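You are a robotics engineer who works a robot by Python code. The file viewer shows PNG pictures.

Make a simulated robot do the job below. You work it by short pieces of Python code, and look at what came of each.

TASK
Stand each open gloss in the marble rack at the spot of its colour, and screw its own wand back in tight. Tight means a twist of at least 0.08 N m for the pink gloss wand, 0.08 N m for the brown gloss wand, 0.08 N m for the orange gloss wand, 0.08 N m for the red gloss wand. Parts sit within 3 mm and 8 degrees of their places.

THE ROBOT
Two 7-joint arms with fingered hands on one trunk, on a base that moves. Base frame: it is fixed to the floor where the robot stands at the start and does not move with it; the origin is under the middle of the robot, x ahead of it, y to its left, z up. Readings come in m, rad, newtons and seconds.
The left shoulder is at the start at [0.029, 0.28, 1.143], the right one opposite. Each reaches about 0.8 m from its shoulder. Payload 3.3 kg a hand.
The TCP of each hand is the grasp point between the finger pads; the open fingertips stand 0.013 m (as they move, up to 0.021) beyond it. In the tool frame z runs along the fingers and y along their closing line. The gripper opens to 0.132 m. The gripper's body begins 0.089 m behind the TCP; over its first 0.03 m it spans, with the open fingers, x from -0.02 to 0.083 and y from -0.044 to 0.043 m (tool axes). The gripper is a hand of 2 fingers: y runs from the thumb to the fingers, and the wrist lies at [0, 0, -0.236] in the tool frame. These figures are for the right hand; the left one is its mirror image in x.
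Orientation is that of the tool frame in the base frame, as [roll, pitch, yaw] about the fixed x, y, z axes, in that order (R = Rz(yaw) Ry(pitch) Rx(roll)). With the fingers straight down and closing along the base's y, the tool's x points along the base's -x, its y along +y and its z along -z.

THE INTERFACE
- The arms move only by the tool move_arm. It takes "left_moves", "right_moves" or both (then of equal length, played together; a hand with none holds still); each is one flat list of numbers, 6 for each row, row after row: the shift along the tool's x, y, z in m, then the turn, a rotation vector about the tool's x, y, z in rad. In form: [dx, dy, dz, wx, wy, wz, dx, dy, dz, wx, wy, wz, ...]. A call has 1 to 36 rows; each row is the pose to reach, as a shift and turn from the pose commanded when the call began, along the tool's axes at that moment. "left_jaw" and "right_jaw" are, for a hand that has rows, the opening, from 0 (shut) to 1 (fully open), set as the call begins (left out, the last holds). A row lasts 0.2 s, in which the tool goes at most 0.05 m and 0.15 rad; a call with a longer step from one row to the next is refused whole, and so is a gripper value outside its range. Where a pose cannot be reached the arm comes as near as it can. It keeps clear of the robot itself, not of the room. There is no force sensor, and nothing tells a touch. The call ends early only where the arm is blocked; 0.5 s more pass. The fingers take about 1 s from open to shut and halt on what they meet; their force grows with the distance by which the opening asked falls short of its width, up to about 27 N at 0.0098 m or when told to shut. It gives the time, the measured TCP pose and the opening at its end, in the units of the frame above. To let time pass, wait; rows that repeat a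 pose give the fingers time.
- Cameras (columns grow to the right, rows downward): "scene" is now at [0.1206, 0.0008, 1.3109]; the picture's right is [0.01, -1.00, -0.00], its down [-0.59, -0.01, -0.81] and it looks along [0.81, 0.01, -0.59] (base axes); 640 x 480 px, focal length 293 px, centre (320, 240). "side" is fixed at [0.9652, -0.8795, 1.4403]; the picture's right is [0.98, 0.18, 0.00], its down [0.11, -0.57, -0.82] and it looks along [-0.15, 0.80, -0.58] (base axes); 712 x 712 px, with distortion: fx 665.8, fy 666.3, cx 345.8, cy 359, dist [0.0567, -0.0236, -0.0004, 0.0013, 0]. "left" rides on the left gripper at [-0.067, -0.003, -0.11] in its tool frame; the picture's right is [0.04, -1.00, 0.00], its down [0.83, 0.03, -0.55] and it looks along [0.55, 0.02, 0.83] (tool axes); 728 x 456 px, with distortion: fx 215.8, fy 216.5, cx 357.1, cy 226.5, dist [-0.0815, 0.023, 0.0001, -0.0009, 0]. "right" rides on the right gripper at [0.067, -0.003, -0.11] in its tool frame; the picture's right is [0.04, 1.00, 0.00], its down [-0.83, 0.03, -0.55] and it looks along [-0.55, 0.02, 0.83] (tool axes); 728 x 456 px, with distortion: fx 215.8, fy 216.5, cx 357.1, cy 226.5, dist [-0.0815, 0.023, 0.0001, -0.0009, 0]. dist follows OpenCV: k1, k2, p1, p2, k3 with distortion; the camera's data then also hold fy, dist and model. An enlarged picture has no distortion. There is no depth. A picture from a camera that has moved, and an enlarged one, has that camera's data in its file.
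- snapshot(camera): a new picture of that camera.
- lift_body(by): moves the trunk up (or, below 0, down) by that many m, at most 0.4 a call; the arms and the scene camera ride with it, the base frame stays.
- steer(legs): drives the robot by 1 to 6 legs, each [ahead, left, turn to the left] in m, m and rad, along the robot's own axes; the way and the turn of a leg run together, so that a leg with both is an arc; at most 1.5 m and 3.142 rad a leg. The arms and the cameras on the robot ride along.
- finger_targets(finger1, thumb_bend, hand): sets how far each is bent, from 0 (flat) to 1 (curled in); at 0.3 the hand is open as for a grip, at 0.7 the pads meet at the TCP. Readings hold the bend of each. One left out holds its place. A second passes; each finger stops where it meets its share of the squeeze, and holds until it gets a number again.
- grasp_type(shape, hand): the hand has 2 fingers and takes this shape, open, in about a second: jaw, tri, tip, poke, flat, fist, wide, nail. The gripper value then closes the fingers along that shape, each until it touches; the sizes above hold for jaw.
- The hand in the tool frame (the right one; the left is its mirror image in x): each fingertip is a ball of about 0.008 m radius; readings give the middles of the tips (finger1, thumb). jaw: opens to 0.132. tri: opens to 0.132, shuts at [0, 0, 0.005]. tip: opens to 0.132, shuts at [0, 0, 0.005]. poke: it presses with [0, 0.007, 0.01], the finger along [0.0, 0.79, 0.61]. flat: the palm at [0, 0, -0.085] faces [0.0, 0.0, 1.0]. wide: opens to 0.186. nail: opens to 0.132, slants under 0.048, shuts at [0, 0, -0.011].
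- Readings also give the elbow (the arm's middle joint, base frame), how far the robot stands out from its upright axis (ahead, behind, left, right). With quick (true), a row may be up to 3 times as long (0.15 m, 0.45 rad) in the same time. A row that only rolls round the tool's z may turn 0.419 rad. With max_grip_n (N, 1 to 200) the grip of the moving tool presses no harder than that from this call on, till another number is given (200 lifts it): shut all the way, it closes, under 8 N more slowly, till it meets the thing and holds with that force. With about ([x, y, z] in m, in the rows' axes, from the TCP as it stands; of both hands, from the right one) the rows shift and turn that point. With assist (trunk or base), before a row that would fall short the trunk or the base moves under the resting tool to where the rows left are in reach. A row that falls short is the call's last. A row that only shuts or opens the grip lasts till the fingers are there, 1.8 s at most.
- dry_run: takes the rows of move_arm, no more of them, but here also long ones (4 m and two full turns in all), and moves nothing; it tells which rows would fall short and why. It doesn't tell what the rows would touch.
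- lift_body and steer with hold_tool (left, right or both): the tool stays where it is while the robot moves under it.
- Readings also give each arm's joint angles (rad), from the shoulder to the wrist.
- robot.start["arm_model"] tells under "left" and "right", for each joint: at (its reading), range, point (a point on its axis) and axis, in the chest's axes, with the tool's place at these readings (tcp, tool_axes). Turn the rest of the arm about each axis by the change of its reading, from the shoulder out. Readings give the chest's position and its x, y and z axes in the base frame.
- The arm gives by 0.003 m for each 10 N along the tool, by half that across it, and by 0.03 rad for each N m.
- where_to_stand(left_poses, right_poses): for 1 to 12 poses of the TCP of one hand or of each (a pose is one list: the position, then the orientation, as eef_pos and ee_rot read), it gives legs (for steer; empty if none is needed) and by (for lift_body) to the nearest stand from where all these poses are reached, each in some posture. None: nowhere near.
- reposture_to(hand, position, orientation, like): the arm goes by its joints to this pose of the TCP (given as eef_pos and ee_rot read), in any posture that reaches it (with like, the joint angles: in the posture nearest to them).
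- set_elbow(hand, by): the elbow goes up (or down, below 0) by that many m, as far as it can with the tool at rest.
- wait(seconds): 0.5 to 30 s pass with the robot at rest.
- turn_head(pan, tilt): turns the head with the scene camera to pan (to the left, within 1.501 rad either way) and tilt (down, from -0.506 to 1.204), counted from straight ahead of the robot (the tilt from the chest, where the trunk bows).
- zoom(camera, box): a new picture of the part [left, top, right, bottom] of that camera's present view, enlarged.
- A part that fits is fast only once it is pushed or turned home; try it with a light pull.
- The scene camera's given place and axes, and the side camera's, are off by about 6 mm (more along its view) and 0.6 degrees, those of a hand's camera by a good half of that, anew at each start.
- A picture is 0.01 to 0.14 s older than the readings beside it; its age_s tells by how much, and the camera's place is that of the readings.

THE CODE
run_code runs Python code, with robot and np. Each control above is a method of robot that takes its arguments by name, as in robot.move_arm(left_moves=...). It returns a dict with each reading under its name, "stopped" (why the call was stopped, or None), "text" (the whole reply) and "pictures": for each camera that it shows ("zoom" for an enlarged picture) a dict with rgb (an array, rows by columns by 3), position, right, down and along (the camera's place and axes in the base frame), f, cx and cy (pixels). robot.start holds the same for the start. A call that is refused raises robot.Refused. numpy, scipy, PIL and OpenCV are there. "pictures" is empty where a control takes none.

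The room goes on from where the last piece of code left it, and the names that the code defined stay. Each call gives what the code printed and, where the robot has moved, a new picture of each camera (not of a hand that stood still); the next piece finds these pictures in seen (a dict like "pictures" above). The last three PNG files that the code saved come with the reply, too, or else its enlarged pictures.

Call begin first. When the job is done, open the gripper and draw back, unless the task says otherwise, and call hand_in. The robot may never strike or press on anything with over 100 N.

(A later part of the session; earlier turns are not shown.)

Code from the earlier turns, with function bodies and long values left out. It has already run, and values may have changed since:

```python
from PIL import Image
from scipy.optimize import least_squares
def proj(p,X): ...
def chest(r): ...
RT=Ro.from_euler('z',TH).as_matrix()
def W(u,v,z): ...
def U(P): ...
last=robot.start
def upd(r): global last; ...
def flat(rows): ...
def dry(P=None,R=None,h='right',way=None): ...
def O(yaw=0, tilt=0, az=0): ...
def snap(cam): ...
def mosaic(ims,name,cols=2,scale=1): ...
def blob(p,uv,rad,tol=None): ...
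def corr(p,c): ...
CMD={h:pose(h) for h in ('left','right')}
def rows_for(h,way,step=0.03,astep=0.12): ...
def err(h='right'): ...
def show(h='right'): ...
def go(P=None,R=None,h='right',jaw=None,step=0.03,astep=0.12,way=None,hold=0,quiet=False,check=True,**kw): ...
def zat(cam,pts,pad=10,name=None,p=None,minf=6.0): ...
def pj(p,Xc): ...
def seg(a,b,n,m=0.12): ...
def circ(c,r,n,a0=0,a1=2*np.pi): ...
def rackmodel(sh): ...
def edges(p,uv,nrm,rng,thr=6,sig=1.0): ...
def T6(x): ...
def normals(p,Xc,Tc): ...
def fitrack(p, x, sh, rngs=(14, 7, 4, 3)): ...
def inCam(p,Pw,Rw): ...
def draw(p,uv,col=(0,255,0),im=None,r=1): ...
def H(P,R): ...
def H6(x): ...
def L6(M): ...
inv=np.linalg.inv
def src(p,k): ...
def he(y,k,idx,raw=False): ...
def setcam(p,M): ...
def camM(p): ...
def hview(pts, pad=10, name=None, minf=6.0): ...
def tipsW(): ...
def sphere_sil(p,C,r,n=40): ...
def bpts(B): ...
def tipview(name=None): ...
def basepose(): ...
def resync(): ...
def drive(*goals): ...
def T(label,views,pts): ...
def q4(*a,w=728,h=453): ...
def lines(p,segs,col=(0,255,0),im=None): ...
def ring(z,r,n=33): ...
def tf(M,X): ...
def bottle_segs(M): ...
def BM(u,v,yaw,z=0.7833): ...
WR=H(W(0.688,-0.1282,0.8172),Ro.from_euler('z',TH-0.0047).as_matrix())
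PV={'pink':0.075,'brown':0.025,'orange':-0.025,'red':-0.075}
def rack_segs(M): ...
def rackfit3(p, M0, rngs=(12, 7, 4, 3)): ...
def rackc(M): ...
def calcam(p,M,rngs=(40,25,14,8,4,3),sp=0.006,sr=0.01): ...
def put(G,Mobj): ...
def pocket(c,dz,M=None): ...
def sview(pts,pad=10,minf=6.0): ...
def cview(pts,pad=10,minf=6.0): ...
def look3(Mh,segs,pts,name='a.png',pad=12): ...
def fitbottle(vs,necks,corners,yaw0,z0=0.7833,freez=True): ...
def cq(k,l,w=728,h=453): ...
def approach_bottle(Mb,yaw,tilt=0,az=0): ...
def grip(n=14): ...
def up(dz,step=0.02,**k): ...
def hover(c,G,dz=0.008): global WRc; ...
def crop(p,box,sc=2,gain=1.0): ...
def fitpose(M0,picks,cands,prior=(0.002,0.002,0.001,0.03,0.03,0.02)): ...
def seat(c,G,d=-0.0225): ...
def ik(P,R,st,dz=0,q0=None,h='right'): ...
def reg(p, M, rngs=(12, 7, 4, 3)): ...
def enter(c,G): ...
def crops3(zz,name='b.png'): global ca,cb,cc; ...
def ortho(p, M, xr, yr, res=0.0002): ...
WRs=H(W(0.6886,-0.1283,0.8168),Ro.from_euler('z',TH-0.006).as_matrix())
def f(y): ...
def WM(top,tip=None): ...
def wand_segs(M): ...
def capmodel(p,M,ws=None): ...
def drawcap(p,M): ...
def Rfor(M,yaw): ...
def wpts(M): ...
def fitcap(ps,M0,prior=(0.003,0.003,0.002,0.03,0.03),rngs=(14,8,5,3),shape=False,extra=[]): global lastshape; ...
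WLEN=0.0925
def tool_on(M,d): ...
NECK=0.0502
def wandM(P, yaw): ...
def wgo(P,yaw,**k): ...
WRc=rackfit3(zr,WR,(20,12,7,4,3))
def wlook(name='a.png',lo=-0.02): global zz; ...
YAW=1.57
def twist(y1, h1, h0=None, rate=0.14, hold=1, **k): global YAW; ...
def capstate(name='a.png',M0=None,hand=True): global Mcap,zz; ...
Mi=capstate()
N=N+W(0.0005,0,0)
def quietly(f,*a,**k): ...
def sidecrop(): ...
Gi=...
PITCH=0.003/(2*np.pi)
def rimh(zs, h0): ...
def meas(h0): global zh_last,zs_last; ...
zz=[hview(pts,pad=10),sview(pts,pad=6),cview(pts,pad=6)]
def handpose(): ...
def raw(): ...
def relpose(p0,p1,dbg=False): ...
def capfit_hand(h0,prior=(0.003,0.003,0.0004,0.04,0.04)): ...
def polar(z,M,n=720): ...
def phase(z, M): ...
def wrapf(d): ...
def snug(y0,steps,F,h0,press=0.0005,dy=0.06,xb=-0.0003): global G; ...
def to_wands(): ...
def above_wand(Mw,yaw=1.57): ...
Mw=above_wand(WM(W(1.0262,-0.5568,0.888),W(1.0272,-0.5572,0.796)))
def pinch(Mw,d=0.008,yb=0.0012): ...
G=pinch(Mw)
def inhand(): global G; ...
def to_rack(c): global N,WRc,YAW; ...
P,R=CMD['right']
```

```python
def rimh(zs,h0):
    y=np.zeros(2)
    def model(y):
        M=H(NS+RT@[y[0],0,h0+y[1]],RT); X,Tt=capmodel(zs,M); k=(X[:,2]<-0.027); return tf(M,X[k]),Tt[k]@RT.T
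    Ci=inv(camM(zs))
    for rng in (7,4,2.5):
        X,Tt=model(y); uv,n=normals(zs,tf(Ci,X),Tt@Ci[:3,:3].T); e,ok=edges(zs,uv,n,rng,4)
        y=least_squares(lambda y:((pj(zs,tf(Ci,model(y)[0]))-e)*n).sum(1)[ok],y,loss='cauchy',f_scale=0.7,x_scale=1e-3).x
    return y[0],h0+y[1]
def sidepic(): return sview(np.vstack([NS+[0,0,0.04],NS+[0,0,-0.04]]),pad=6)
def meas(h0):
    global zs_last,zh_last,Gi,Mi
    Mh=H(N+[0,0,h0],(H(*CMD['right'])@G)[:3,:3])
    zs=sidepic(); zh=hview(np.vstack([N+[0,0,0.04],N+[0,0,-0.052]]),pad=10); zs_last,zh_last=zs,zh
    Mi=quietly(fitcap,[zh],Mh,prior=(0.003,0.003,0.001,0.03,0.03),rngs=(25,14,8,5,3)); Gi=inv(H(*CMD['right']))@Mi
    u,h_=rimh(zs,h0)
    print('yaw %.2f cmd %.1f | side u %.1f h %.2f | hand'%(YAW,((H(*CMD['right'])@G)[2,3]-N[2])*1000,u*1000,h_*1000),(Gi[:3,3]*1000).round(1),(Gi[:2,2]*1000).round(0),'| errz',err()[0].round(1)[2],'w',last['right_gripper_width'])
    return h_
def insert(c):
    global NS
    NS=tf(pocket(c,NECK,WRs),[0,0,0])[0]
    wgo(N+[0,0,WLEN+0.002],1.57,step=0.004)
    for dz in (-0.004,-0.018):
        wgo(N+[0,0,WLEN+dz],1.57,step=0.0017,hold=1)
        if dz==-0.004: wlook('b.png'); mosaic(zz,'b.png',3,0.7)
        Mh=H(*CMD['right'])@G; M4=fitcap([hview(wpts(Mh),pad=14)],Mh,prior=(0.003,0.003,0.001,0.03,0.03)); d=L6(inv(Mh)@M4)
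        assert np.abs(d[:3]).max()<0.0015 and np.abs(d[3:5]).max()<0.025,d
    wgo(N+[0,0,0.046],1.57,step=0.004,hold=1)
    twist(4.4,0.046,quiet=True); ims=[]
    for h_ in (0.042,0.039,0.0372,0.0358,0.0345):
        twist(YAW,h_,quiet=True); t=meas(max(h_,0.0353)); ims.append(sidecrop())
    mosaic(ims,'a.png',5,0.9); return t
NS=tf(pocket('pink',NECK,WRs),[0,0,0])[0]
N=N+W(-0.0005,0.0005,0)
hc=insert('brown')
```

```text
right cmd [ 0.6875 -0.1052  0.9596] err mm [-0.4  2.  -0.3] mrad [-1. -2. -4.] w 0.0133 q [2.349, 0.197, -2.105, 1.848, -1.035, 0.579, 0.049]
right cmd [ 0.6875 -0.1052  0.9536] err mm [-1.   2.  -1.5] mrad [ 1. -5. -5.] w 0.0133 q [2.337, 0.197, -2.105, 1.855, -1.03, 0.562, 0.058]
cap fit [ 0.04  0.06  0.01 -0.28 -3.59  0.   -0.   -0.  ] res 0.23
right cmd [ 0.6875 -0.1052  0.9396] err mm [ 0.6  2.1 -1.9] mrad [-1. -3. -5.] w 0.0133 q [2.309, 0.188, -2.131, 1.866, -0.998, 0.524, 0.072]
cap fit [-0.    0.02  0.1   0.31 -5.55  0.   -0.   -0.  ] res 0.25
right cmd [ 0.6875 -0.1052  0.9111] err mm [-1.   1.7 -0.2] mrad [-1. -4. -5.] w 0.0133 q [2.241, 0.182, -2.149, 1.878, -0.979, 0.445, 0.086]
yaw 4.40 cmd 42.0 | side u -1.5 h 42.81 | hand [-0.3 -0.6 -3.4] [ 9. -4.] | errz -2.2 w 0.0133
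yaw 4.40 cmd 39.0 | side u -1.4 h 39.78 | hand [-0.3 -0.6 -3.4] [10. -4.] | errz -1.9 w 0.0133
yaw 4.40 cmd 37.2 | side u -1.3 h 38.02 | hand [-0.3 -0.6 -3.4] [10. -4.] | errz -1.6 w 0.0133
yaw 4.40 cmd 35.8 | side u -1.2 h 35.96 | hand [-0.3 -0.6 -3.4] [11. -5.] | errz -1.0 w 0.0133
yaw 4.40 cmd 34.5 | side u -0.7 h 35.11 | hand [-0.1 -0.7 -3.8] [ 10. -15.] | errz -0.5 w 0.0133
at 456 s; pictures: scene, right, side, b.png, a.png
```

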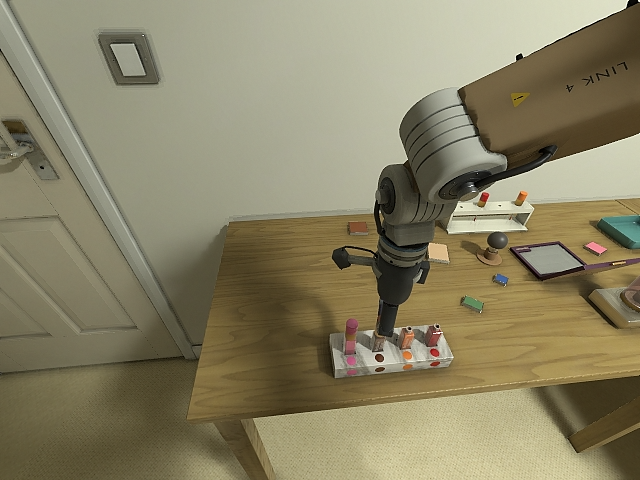

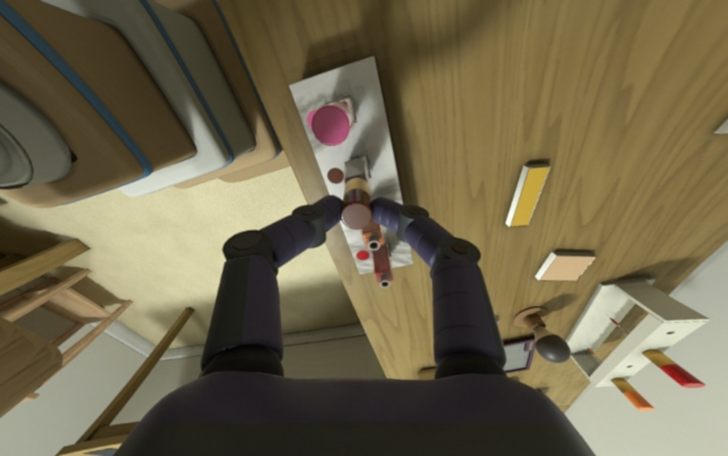

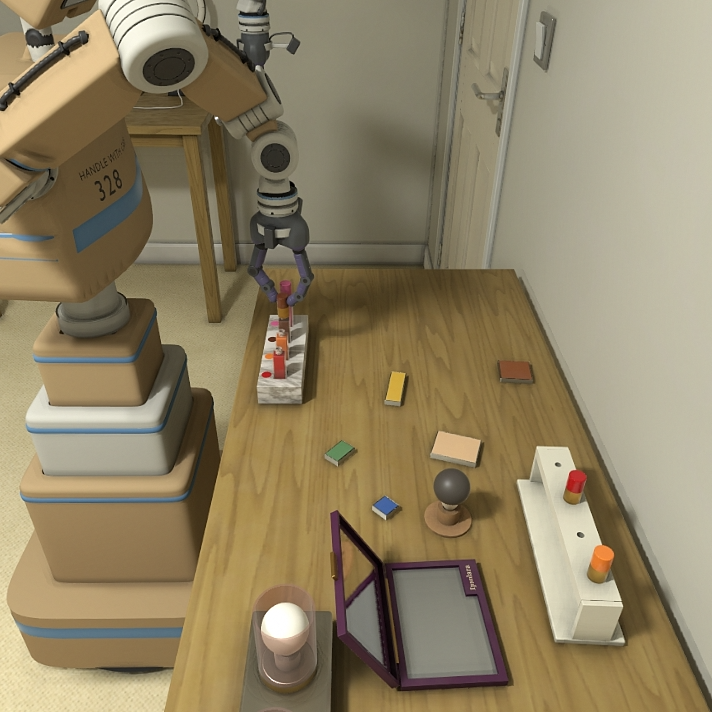

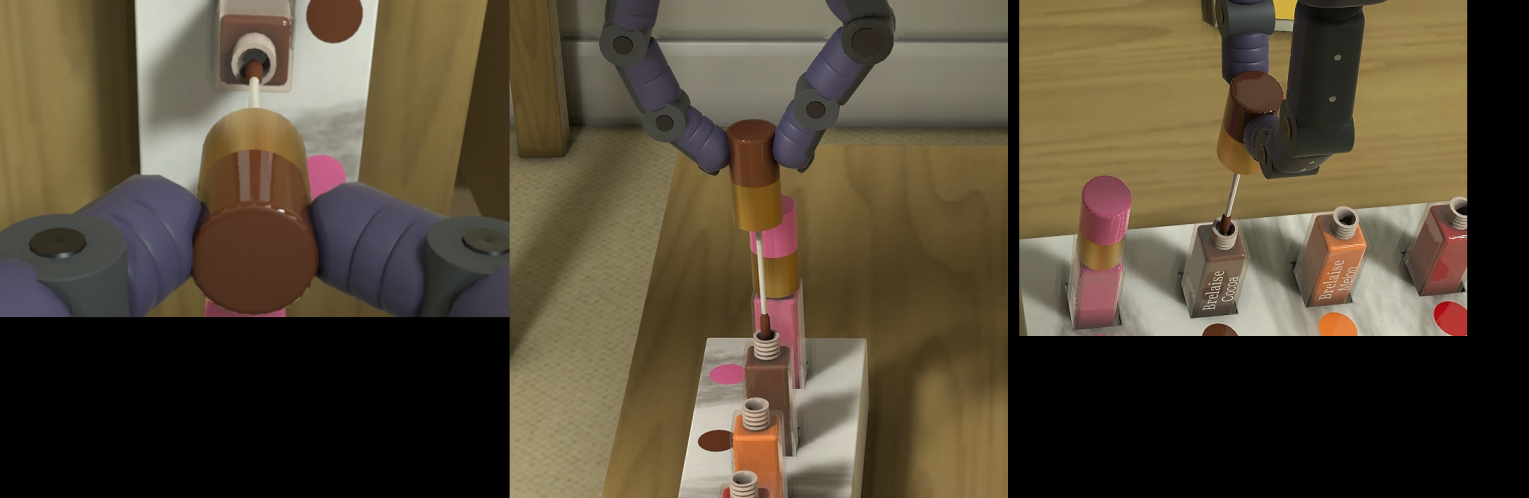

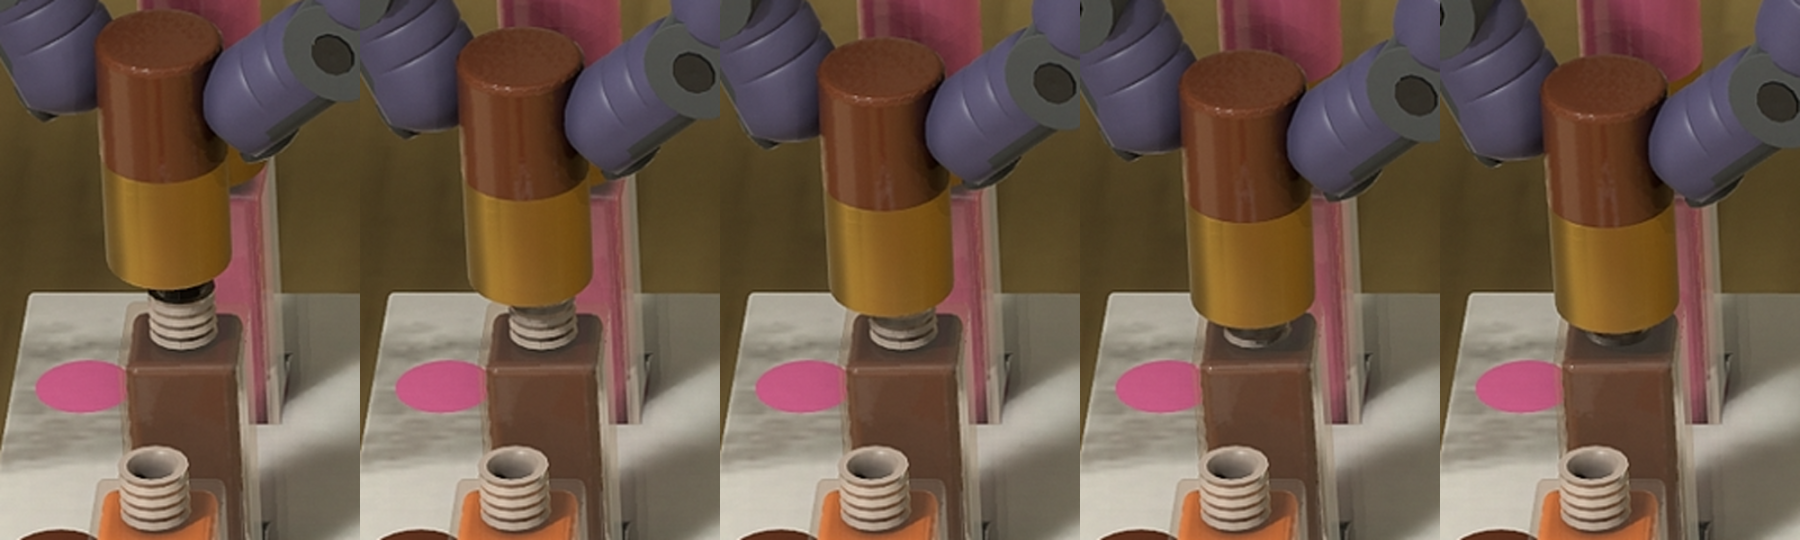

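```python
N=N+W(0.0007,0,0)
def stroke(ys,h0,pre=0.0007):
    ims=[]; hp=h0
    for y in ys:
        hp-=(YAW-y)*PITCH
        twist(y,hp-pre,quiet=True); hc=meas(hp); ims.append(sidecrop())
        if hc-hp>0.0012 or abs(Gi[0,3])>0.0018: print('CHECK'); mosaic(ims,'a.png',5,0.9); return None
    mosaic(ims,'a.png',5,0.9); return hp
hp=stroke((3.7,2.7,1.7,0.8,-0.2,-1.25),0.0352)
```

```text
yaw 3.70 cmd 34.2 | side u 0.2 h 34.64 | hand [-0.  -0.6 -3.8] [ 20. -10.] | errz -0.5 w 0.0135
yaw 2.70 cmd 33.7 | side u -0.4 h 34.46 | hand [-0.  -0.5 -3.8] [13. -8.] | errz -0.9 w 0.0135
yaw 1.70 cmd 33.2 | side u -0.0 h 33.84 | hand [-0.1 -0.4 -3.8] [21. -5.] | errz -1.0 w 0.0135
yaw 0.80 cmd 32.8 | side u 0.2 h 33.52 | hand [-0.  -0.4 -3.8] [21. -6.] | errz 0.7 w 0.0135
yaw -0.20 cmd 32.3 | side u 0.3 h 32.74 | hand [-0.1 -0.4 -3.7] [ 16. -12.] | errz 0.7 w 0.0136
yaw -1.25 cmd 31.8 | side u 0.1 h 32.37 | hand [-0.2 -0.4 -3.7] [16. -5.] | errz -1.8 w 0.0136
at 467 s; pictures: scene, right, side, a.png
```

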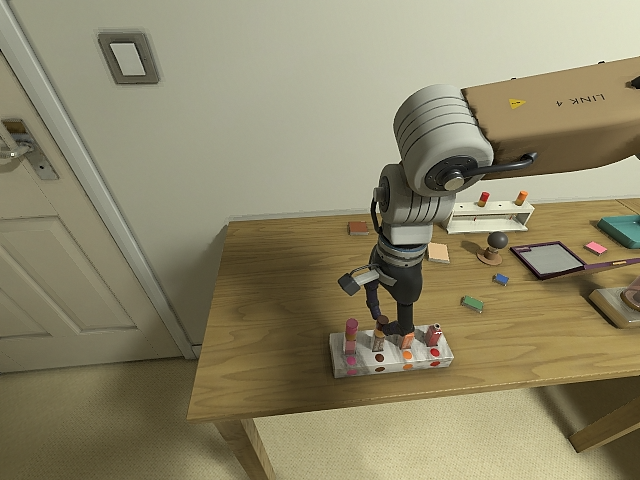

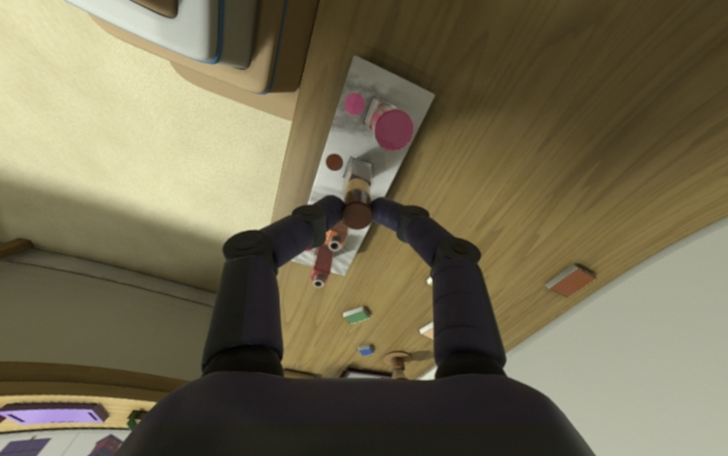

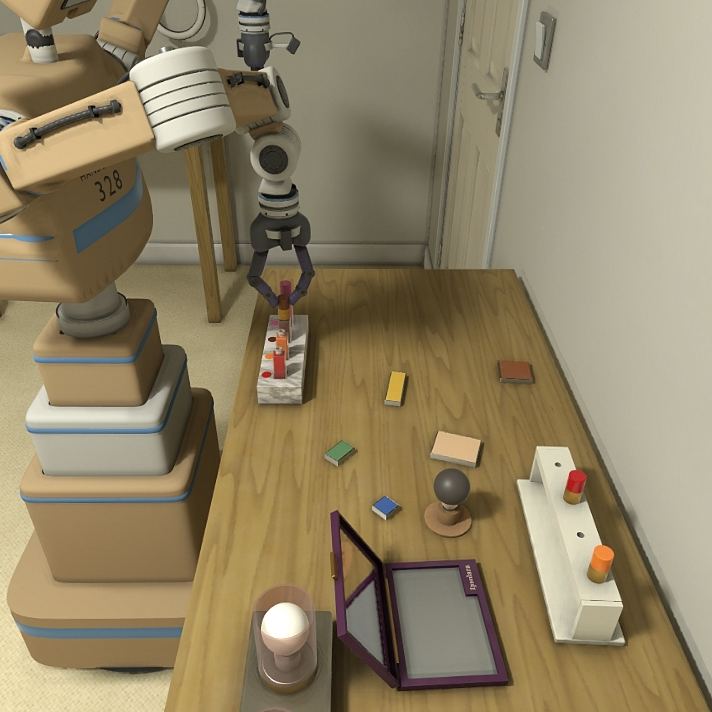

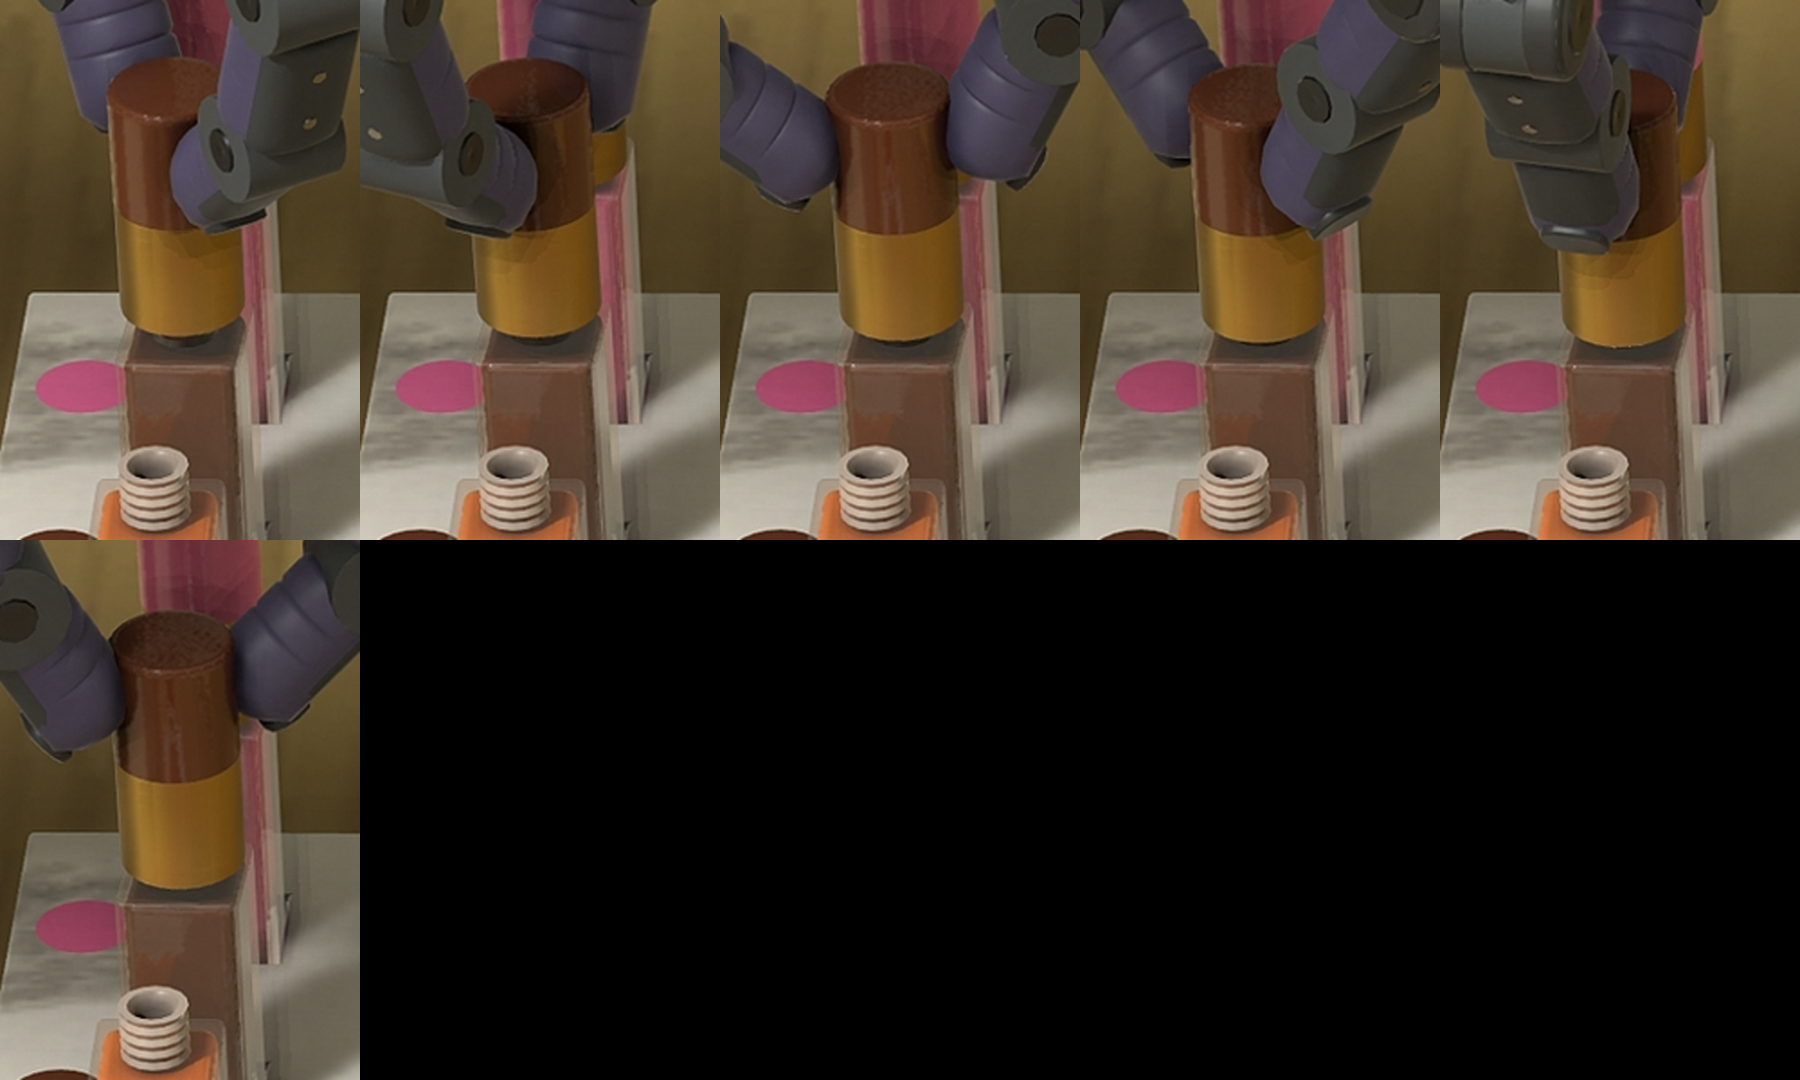

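```python
def regrip(y0,h0,F,xb=-0.0002):
    global G
    go(jaw=0.23,hold=2,quiet=True)
    G=H([0,0.0006,-0.0035],np.diag([-1.,1,-1]))
    if abs(y0-YAW)>0.05:
        if min(y0,YAW)<0.8 or max(y0,YAW)>2.4:
            go(*put(G,wandM(N+[0,0,h0+0.022],YAW)),step=0.008,quiet=True); twist(y0,h0+0.022,quiet=True)
        else: twist(y0,h0,quiet=True)
    go(*put(G,wandM(N+[0,0,h0],YAW)),step=0.008,hold=1,quiet=True); upd(robot.wait(seconds=0.5))
    z0,M0,G0=capfit_hand(h0); print('open: cap in hand',(G0[:3,3]*1000).round(2)); assert np.abs(G0[:2,3]).max()<0.003
    G=H([xb-G0[0,3]*0.7,0.0006,-0.0035],np.diag([-1.,1,-1])); twist(y0,h0,quiet=True)
    go(jaw=0.0,max_grip_n=4,quiet=True); upd(robot.wait(seconds=0.5)); go(jaw=0.0,max_grip_n=F,quiet=True); upd(robot.wait(seconds=0.5))
    return meas(h0)
regrip(4.45,0.0325,10)
hp=stroke((3.7,2.9,2.3,1.8,1.4),0.0325,pre=0.0004)
```

```text
open: cap in hand [ 0.23  0.62 -3.47]
yaw 4.45 cmd 32.5 | side u -0.3 h 32.56 | hand [ 0.1  0.2 -3.4] [ 2. -0.] | errz -0.7 w 0.0127
yaw 3.70 cmd 31.7 | side u 0.2 h 32.09 | hand [ 0.2 -0.3 -3.2] [ 12. -12.] | errz -2.1 w 0.0127
yaw 2.90 cmd 31.4 | side u 0.1 h 31.72 | hand [ 0.1  0.3 -3.6] [4. 0.] | errz -2.3 w 0.0128
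yaw 2.30 cmd 31.1 | side u 0.1 h 31.59 | hand [ 0.1  0.3 -3.6] [ 3. -2.] | errz -0.6 w 0.0128
yaw 1.80 cmd 30.8 | side u 0.2 h 31.30 | hand [ 0.1  0.2 -3.7] [ 2. -4.] | errz -0.6 w 0.0127
yaw 1.40 cmd 30.6 | side u 0.3 h 31.15 | hand [ 0.2  0.3 -4. ] [1. 4.] | errz -0.5 w 0.0127
at 490 s; pictures: scene, right, side, a.png
```

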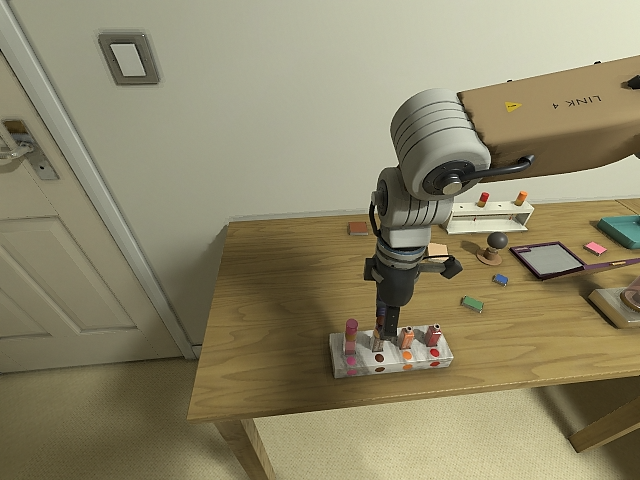

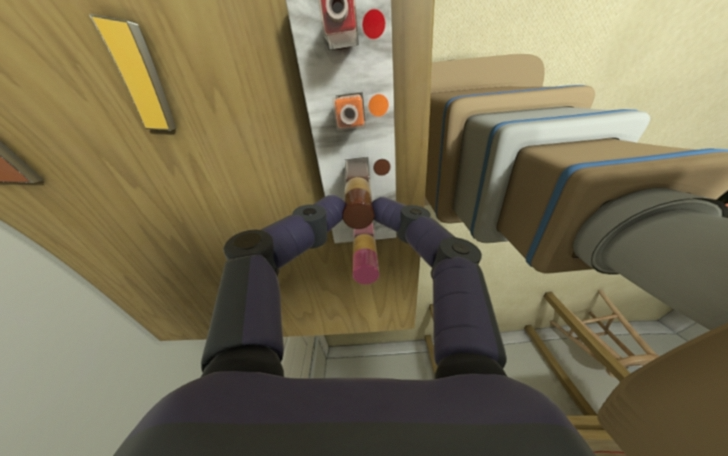

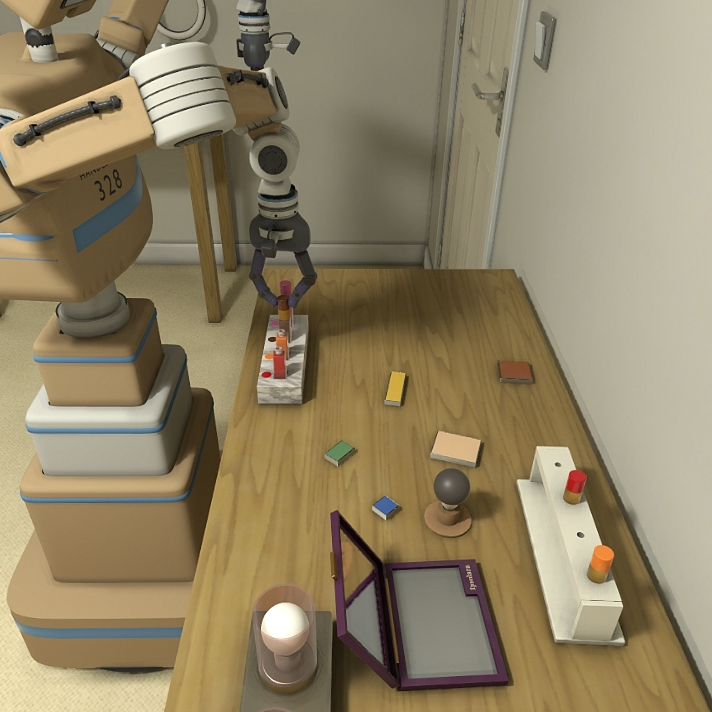

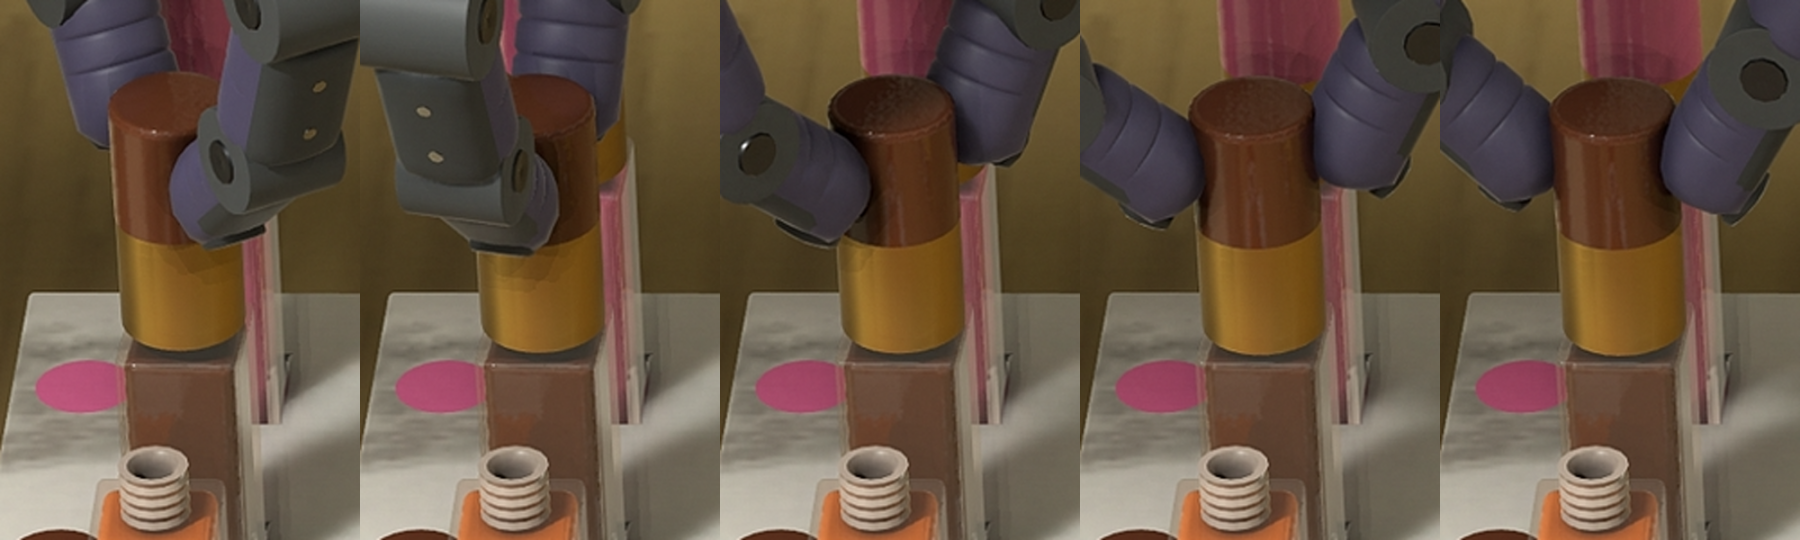

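```python
def tighten(h0,y0=2.3,yend=0.9,F=17,dy=0.07):
    hc=regrip(y0,h0,F)
    z1,M1,G1=capfit_hand(h0); L=[(z1,M1)]; ph=phase(z1,M1)[0]; slips=0; hp=h0; tot=0; why='range'
    while YAW-dy>yend:
        hp=max(0.0305,hp-dy*PITCH)
        twist(YAW-dy,hp-0.0005,rate=0.035,quiet=True); z2,M2,G2=capfit_hand(hp); p2,amp=phase(z2,M2); L.append((z2,M2)); dp=wrapf(p2-ph); ph=p2; tot+=dp
        print(' yaw %.2f cap %.3f (amp %.1f) x %.2f'%(YAW,dp,amp,G2[0,3]*1000))
        slips=slips+1 if dp>-0.35*dy else 0
        if slips>=2 and len(L)>4: why='slip'; break
        if abs(G2[0,3])>0.0016: why='offcentre'; break
    upd(robot.wait(seconds=0.5)); a=raw()
    go(jaw=0.24,hold=2,quiet=True); upd(robot.wait(seconds=0.5)); b=raw(); z3,M3,G3=capfit_hand(hp); L.append((z3,M3)); print(why,'cap turned %.2f; on release %.3f'%(tot,wrapf(phase(z3,M3)[0]-ph)))
    d,res=relpose(a,b); print('spring-back mm,mrad',d,res,'=> twist about %.3f N m'%(-d[5]/30)); meas(hp)
    mosaic([np.clip(polar(z,M)[8:,864:].astype(float)*1.6,0,255).astype(np.uint8) for z,M in L],'b.png',1); Image.fromarray(sidecrop()).save('a.png')
    return -d[5]/30
tq=tighten(0.0311)
```

```text
open: cap in hand [ 0.67  0.97 -3.53]
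yaw 2.30 cmd 31.1 | side u -0.4 h 31.88 | hand [-0.7  0.7 -4.1] [1. 6.] | errz -1.0 w 0.0151
 yaw 2.23 cap -0.062 (amp 17.8) x -0.76
 yaw 2.16 cap -0.071 (amp 17.6) x -0.66
 yaw 2.09 cap -0.082 (amp 17.2) x -0.67
 yaw 2.02 cap -0.058 (amp 18.0) x -0.66
 yaw 1.95 cap -0.070 (amp 17.9) x -0.78
 yaw 1.88 cap -0.046 (amp 18.9) x -0.65
 yaw 1.81 cap -0.047 (amp 19.9) x -0.57
 yaw 1.74 cap -0.051 (amp 21.3) x -0.57
 yaw 1.67 cap -0.047 (amp 19.7) x -0.49
 yaw 1.60 cap -0.052 (amp 20.0) x -0.49
 yaw 1.53 cap -0.051 (amp 19.0) x -0.44
 yaw 1.46 cap -0.053 (amp 18.2) x -0.49
 yaw 1.39 cap -0.052 (amp 17.3) x -0.48
 yaw 1.32 cap -0.059 (amp 18.1) x -0.53
 yaw 1.25 cap -0.044 (amp 18.9) x -0.46
 yaw 1.18 cap -0.002 (amp 16.7) x -0.14
 yaw 1.11 cap -0.007 (amp 17.4) x 0.03
slip cap turned -0.85; on release 0.045
spring-back mm,mrad [ 0.16  0.08  0.68 -0.15 -0.27 -9.12] 0.148 => twist about 0.304 N m
yaw 1.11 cmd 30.0 | side u 0.1 h 30.55 | hand [ 1.   0.5 -3.4] [12.  2.] | errz 0.1 w 0.0327
at 515 s; pictures: scene, right, side, b.png, a.png
```

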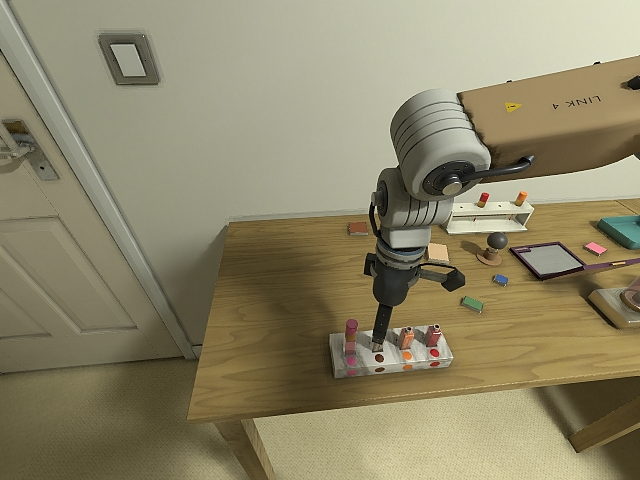

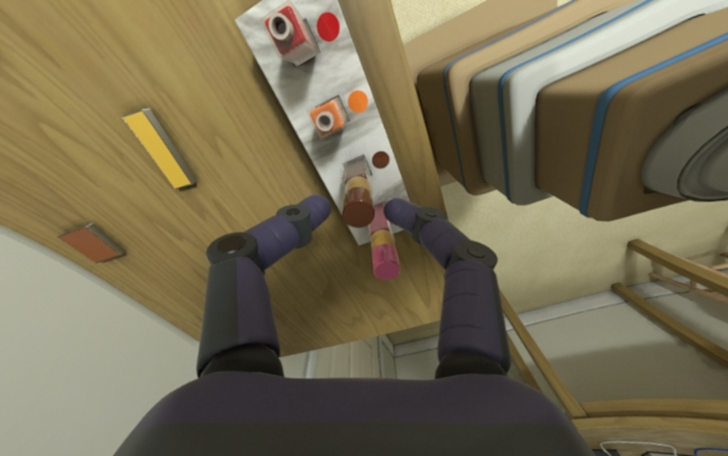

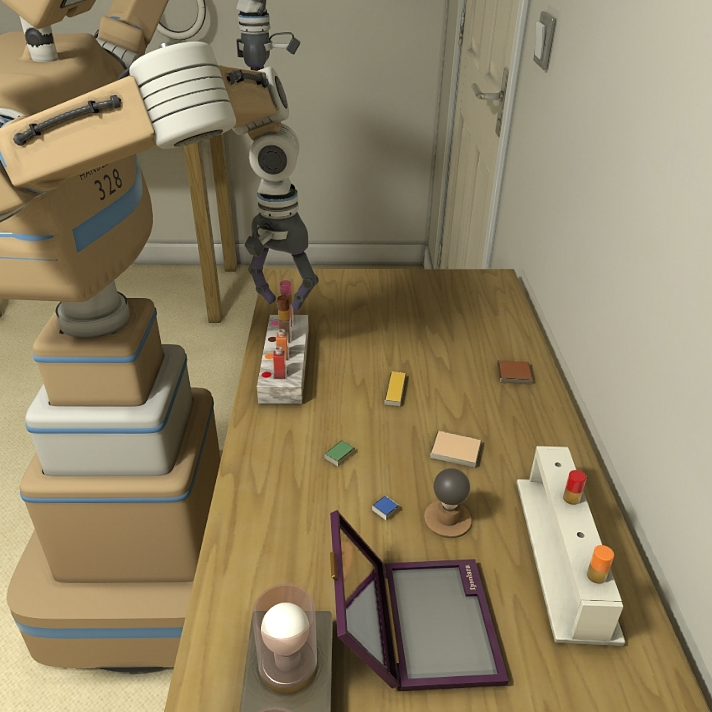

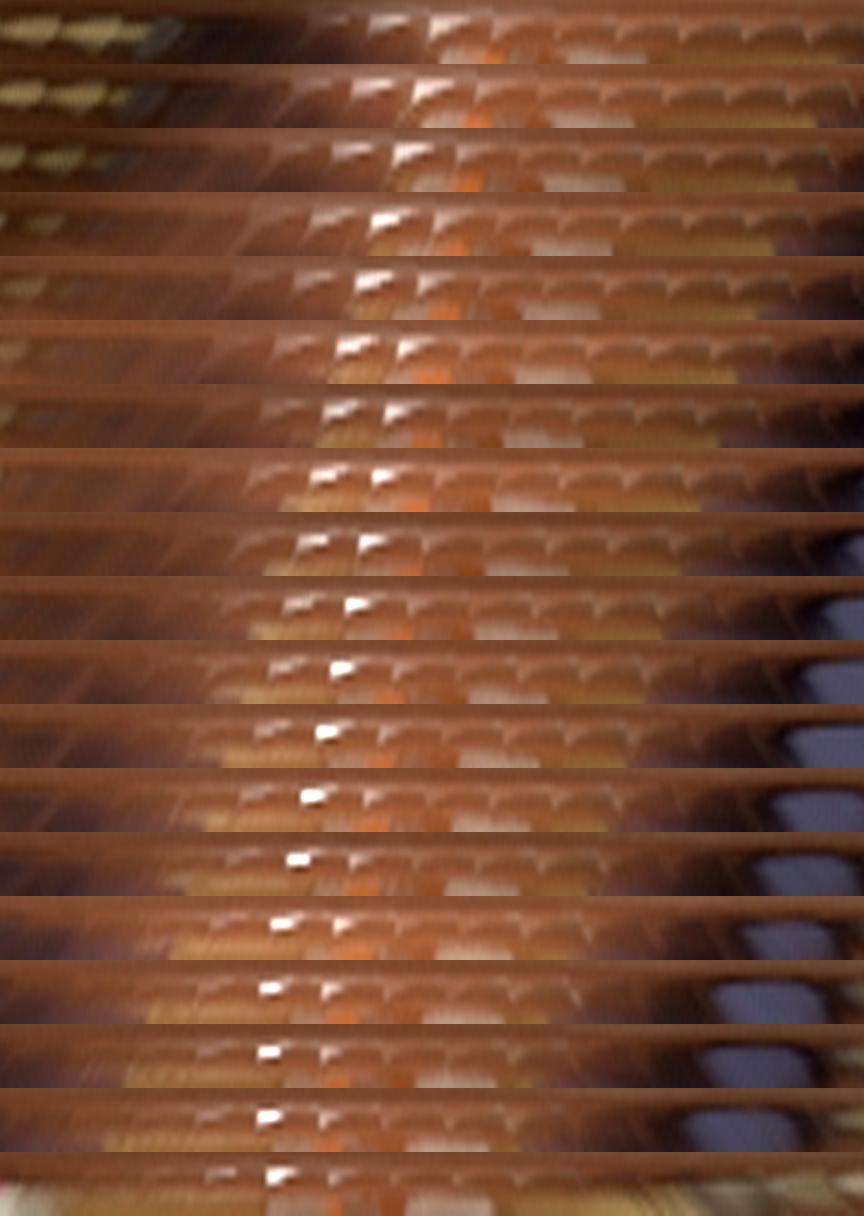

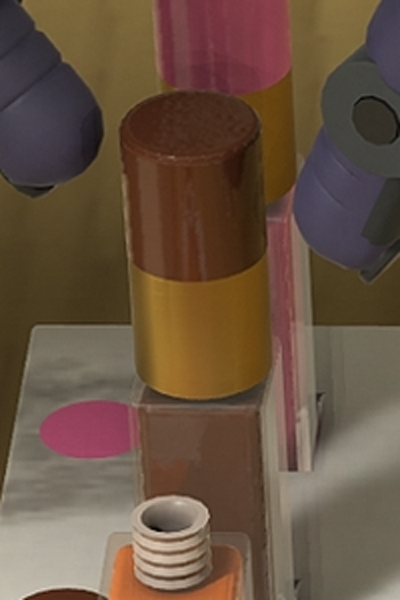

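```python
def to_wands(vb=-0.33,a=0.52):
    up(0.985-CMD['right'][0][2],0.015)
    xy,hd=basepose(); b=U(np.r_[xy,0])
    go(W(b[0]+0.365,b[1]-0.25,0.99),O(1.2),jaw=0.27)
    drive((0.315,vb,0),(0.315,vb,a),(0.457,vb,a))
    robot.turn_head(pan=-0.7,tilt=0.65)
for st in [(0.457,-0.33,0.52),(0.457,-0.38,0.52),(0.457,-0.40,0.5)]:
    for z_ in (0.885,0.96): print(st,z_,*ik(W(1.049,-0.597,z_),O(1.57),st,q0=[2.3,0.8,-2.4,1.5,-1.3,0.4,-0.4]))
to_wands(-0.39,0.52)
Mw=above_wand(WM(W(1.0487,-0.597,0.8892)))
```

```text
(0.457, -0.33, 0.52) 0.885 0.0 [ 2.29  0.99 -2.54  1.44 -1.25  0.39 -0.71] [ 0.87 -0.69  1.23]
(0.457, -0.33, 0.52) 0.96 0.0 [ 2.45  0.92 -2.56  1.37 -1.42  0.51 -0.81] [ 0.86 -0.68  1.27]
(0.457, -0.38, 0.52) 0.885 0.0 [ 2.22  0.89 -2.46  1.46 -1.21  0.41 -0.57] [ 0.88 -0.71  1.24]
(0.457, -0.38, 0.52) 0.96 0.0 [ 2.38  0.82 -2.48  1.39 -1.38  0.54 -0.66] [ 0.87 -0.7   1.28]
(0.457, -0.4, 0.5) 0.885 0.0 [ 2.17  0.81 -2.43  1.43 -1.19  0.43 -0.53] [ 0.88 -0.71  1.24]
(0.457, -0.4, 0.5) 0.96 0.0 [ 2.33  0.74 -2.45  1.36 -1.35  0.57 -0.62] [ 0.87 -0.7   1.28]
right cmd [ 0.689  -0.1059  0.985 ] err mm [-1.3  4.3 -1.3] mrad [-4.  1. -0.] w 0.0327 q [2.307, 0.23, -1.955, 1.777, -1.229, 0.614, 0.41]
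right cmd [ 0.6781 -0.2135  0.99  ] err mm [-0.4  2.  -1.1] mrad [ 2.  1. -3.] w 0.0364 q [2.409, 0.548, -2.079, 1.958, -1.269, 0.59, 0.131]
base [ 0.4557 -0.3836] 0.5237476711736002
right cmd [ 0.8973 -0.4171  0.99  ] err mm [-0.2 -0.2 -2.1] mrad [-0.  2. -1.] w 0.0364 q [2.409, 0.546, -2.079, 1.957, -1.271, 0.592, 0.133]
right cmd [ 1.0487 -0.597   0.9392] err mm [ 1.2  0.5 -0.6] mrad [-2. -4.  3.] w 0.0364 q [2.367, 0.857, -2.47, 1.454, -1.344, 0.487, -0.613]
right cmd [ 1.0487 -0.597   0.9192] err mm [ 1.6  1.8 -0.2] mrad [-2. -4.  3.] w 0.0364 q [2.321, 0.878, -2.459, 1.475, -1.304, 0.449, -0.586]
cap fit [ 0.07 -0.62  0.04  5.46  1.16  0.   -0.   -0.  ] res 0.32
right cmd [ 1.0488 -0.5977  0.9052] err mm [ 1.2  1.5 -2. ] mrad [-2. -4.  3.] w 0.0364 q [2.285, 0.888, -2.456, 1.478, -1.276, 0.426, -0.579]
cap fit [-0.79 -0.14  0.12  2.95  1.11  0.   -0.   -0.  ] res 0.45
[ 0.0493  0.8099 15.876 ] [ 1.048  -0.5978  0.8894] [ 0.0023 -0.0084  1.    ]
at 533 s; pictures: scene, right, left, side, a.png
```

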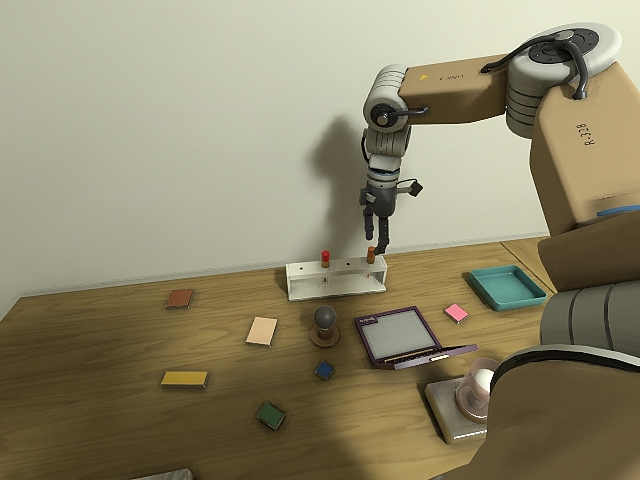

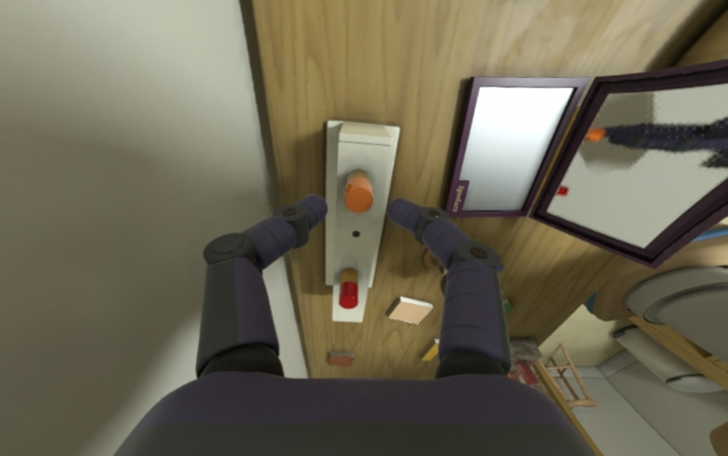

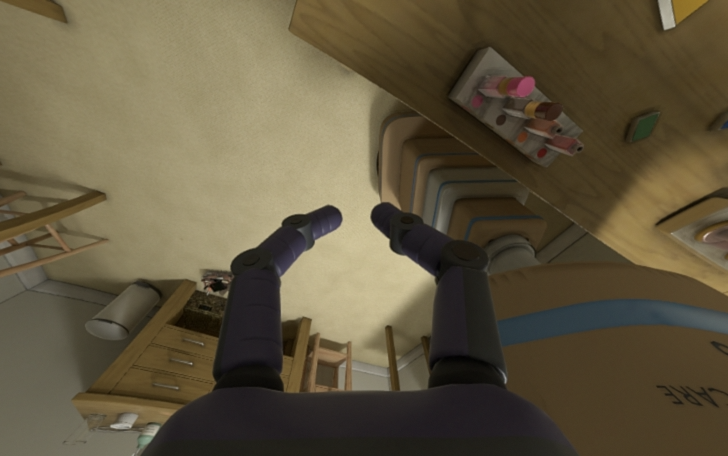

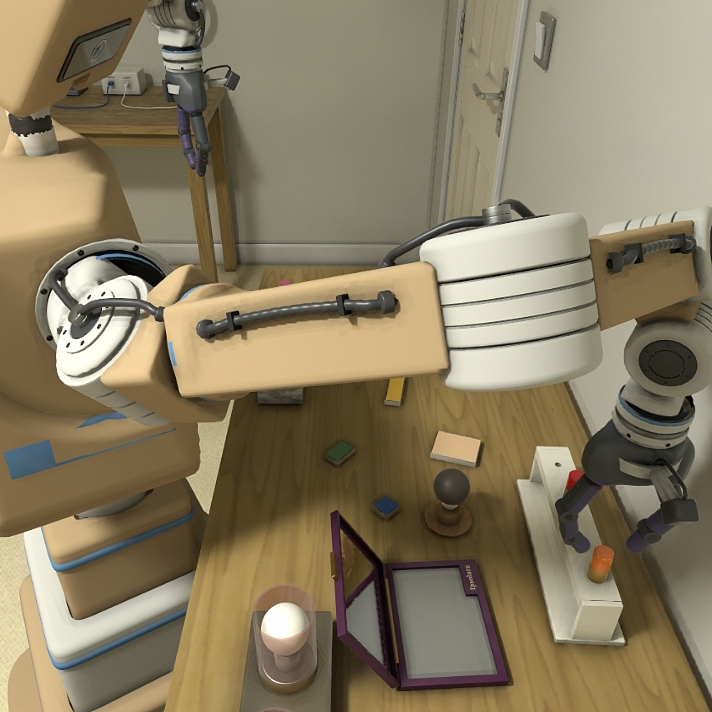

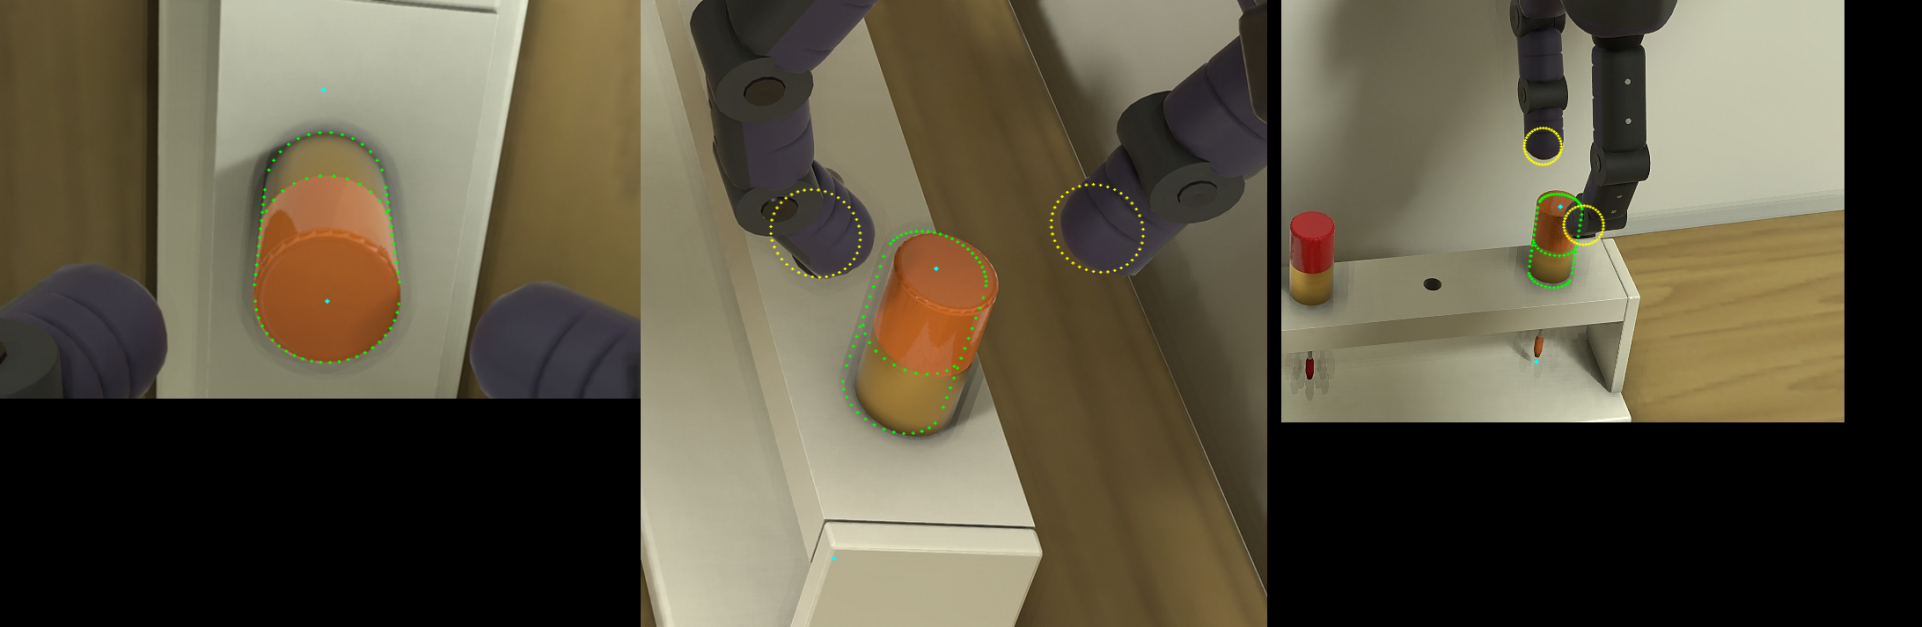

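```python
G=pinch(Mw,yb=0.0008)
```

```text
right cmd [ 1.0488 -0.5977  0.8864] err mm [ 0.3  1.1 -2. ] mrad [-2. -4.  3.] w 0.0364 q [2.238, 0.902, -2.449, 1.492, -1.236, 0.393, -0.559]
cap fit [ 0.9  -0.94 -0.13  2.64 -0.49 -0.   -0.    0.  ] res 0.46
[ 0.9676 -0.1097 -2.8589]
cap fit [ 0.79 -0.19 -0.13  2.13 -1.26 -0.   -0.    0.  ] res 0.4
[-0.5563  0.7326 -2.8618]
cap fit [ 0.87  0.16 -0.12  2.91 -0.77 -0.   -0.    0.  ] res 0.45
[-0.4688  0.7066 -2.8805]
0.015 [[-0.0005, 0.0152, 0.0045], [0.0004, -0.0158, 0.004]]
cap fit [  0.92   0.44   0.08 -11.55  19.27   0.    -0.     0.  ] res 0.37
[-0.9133 -0.2085 -2.962 ] [-0.0002 -0.0208 -0.9998]
at 540 s; pictures: scene, right, side, a.png
```

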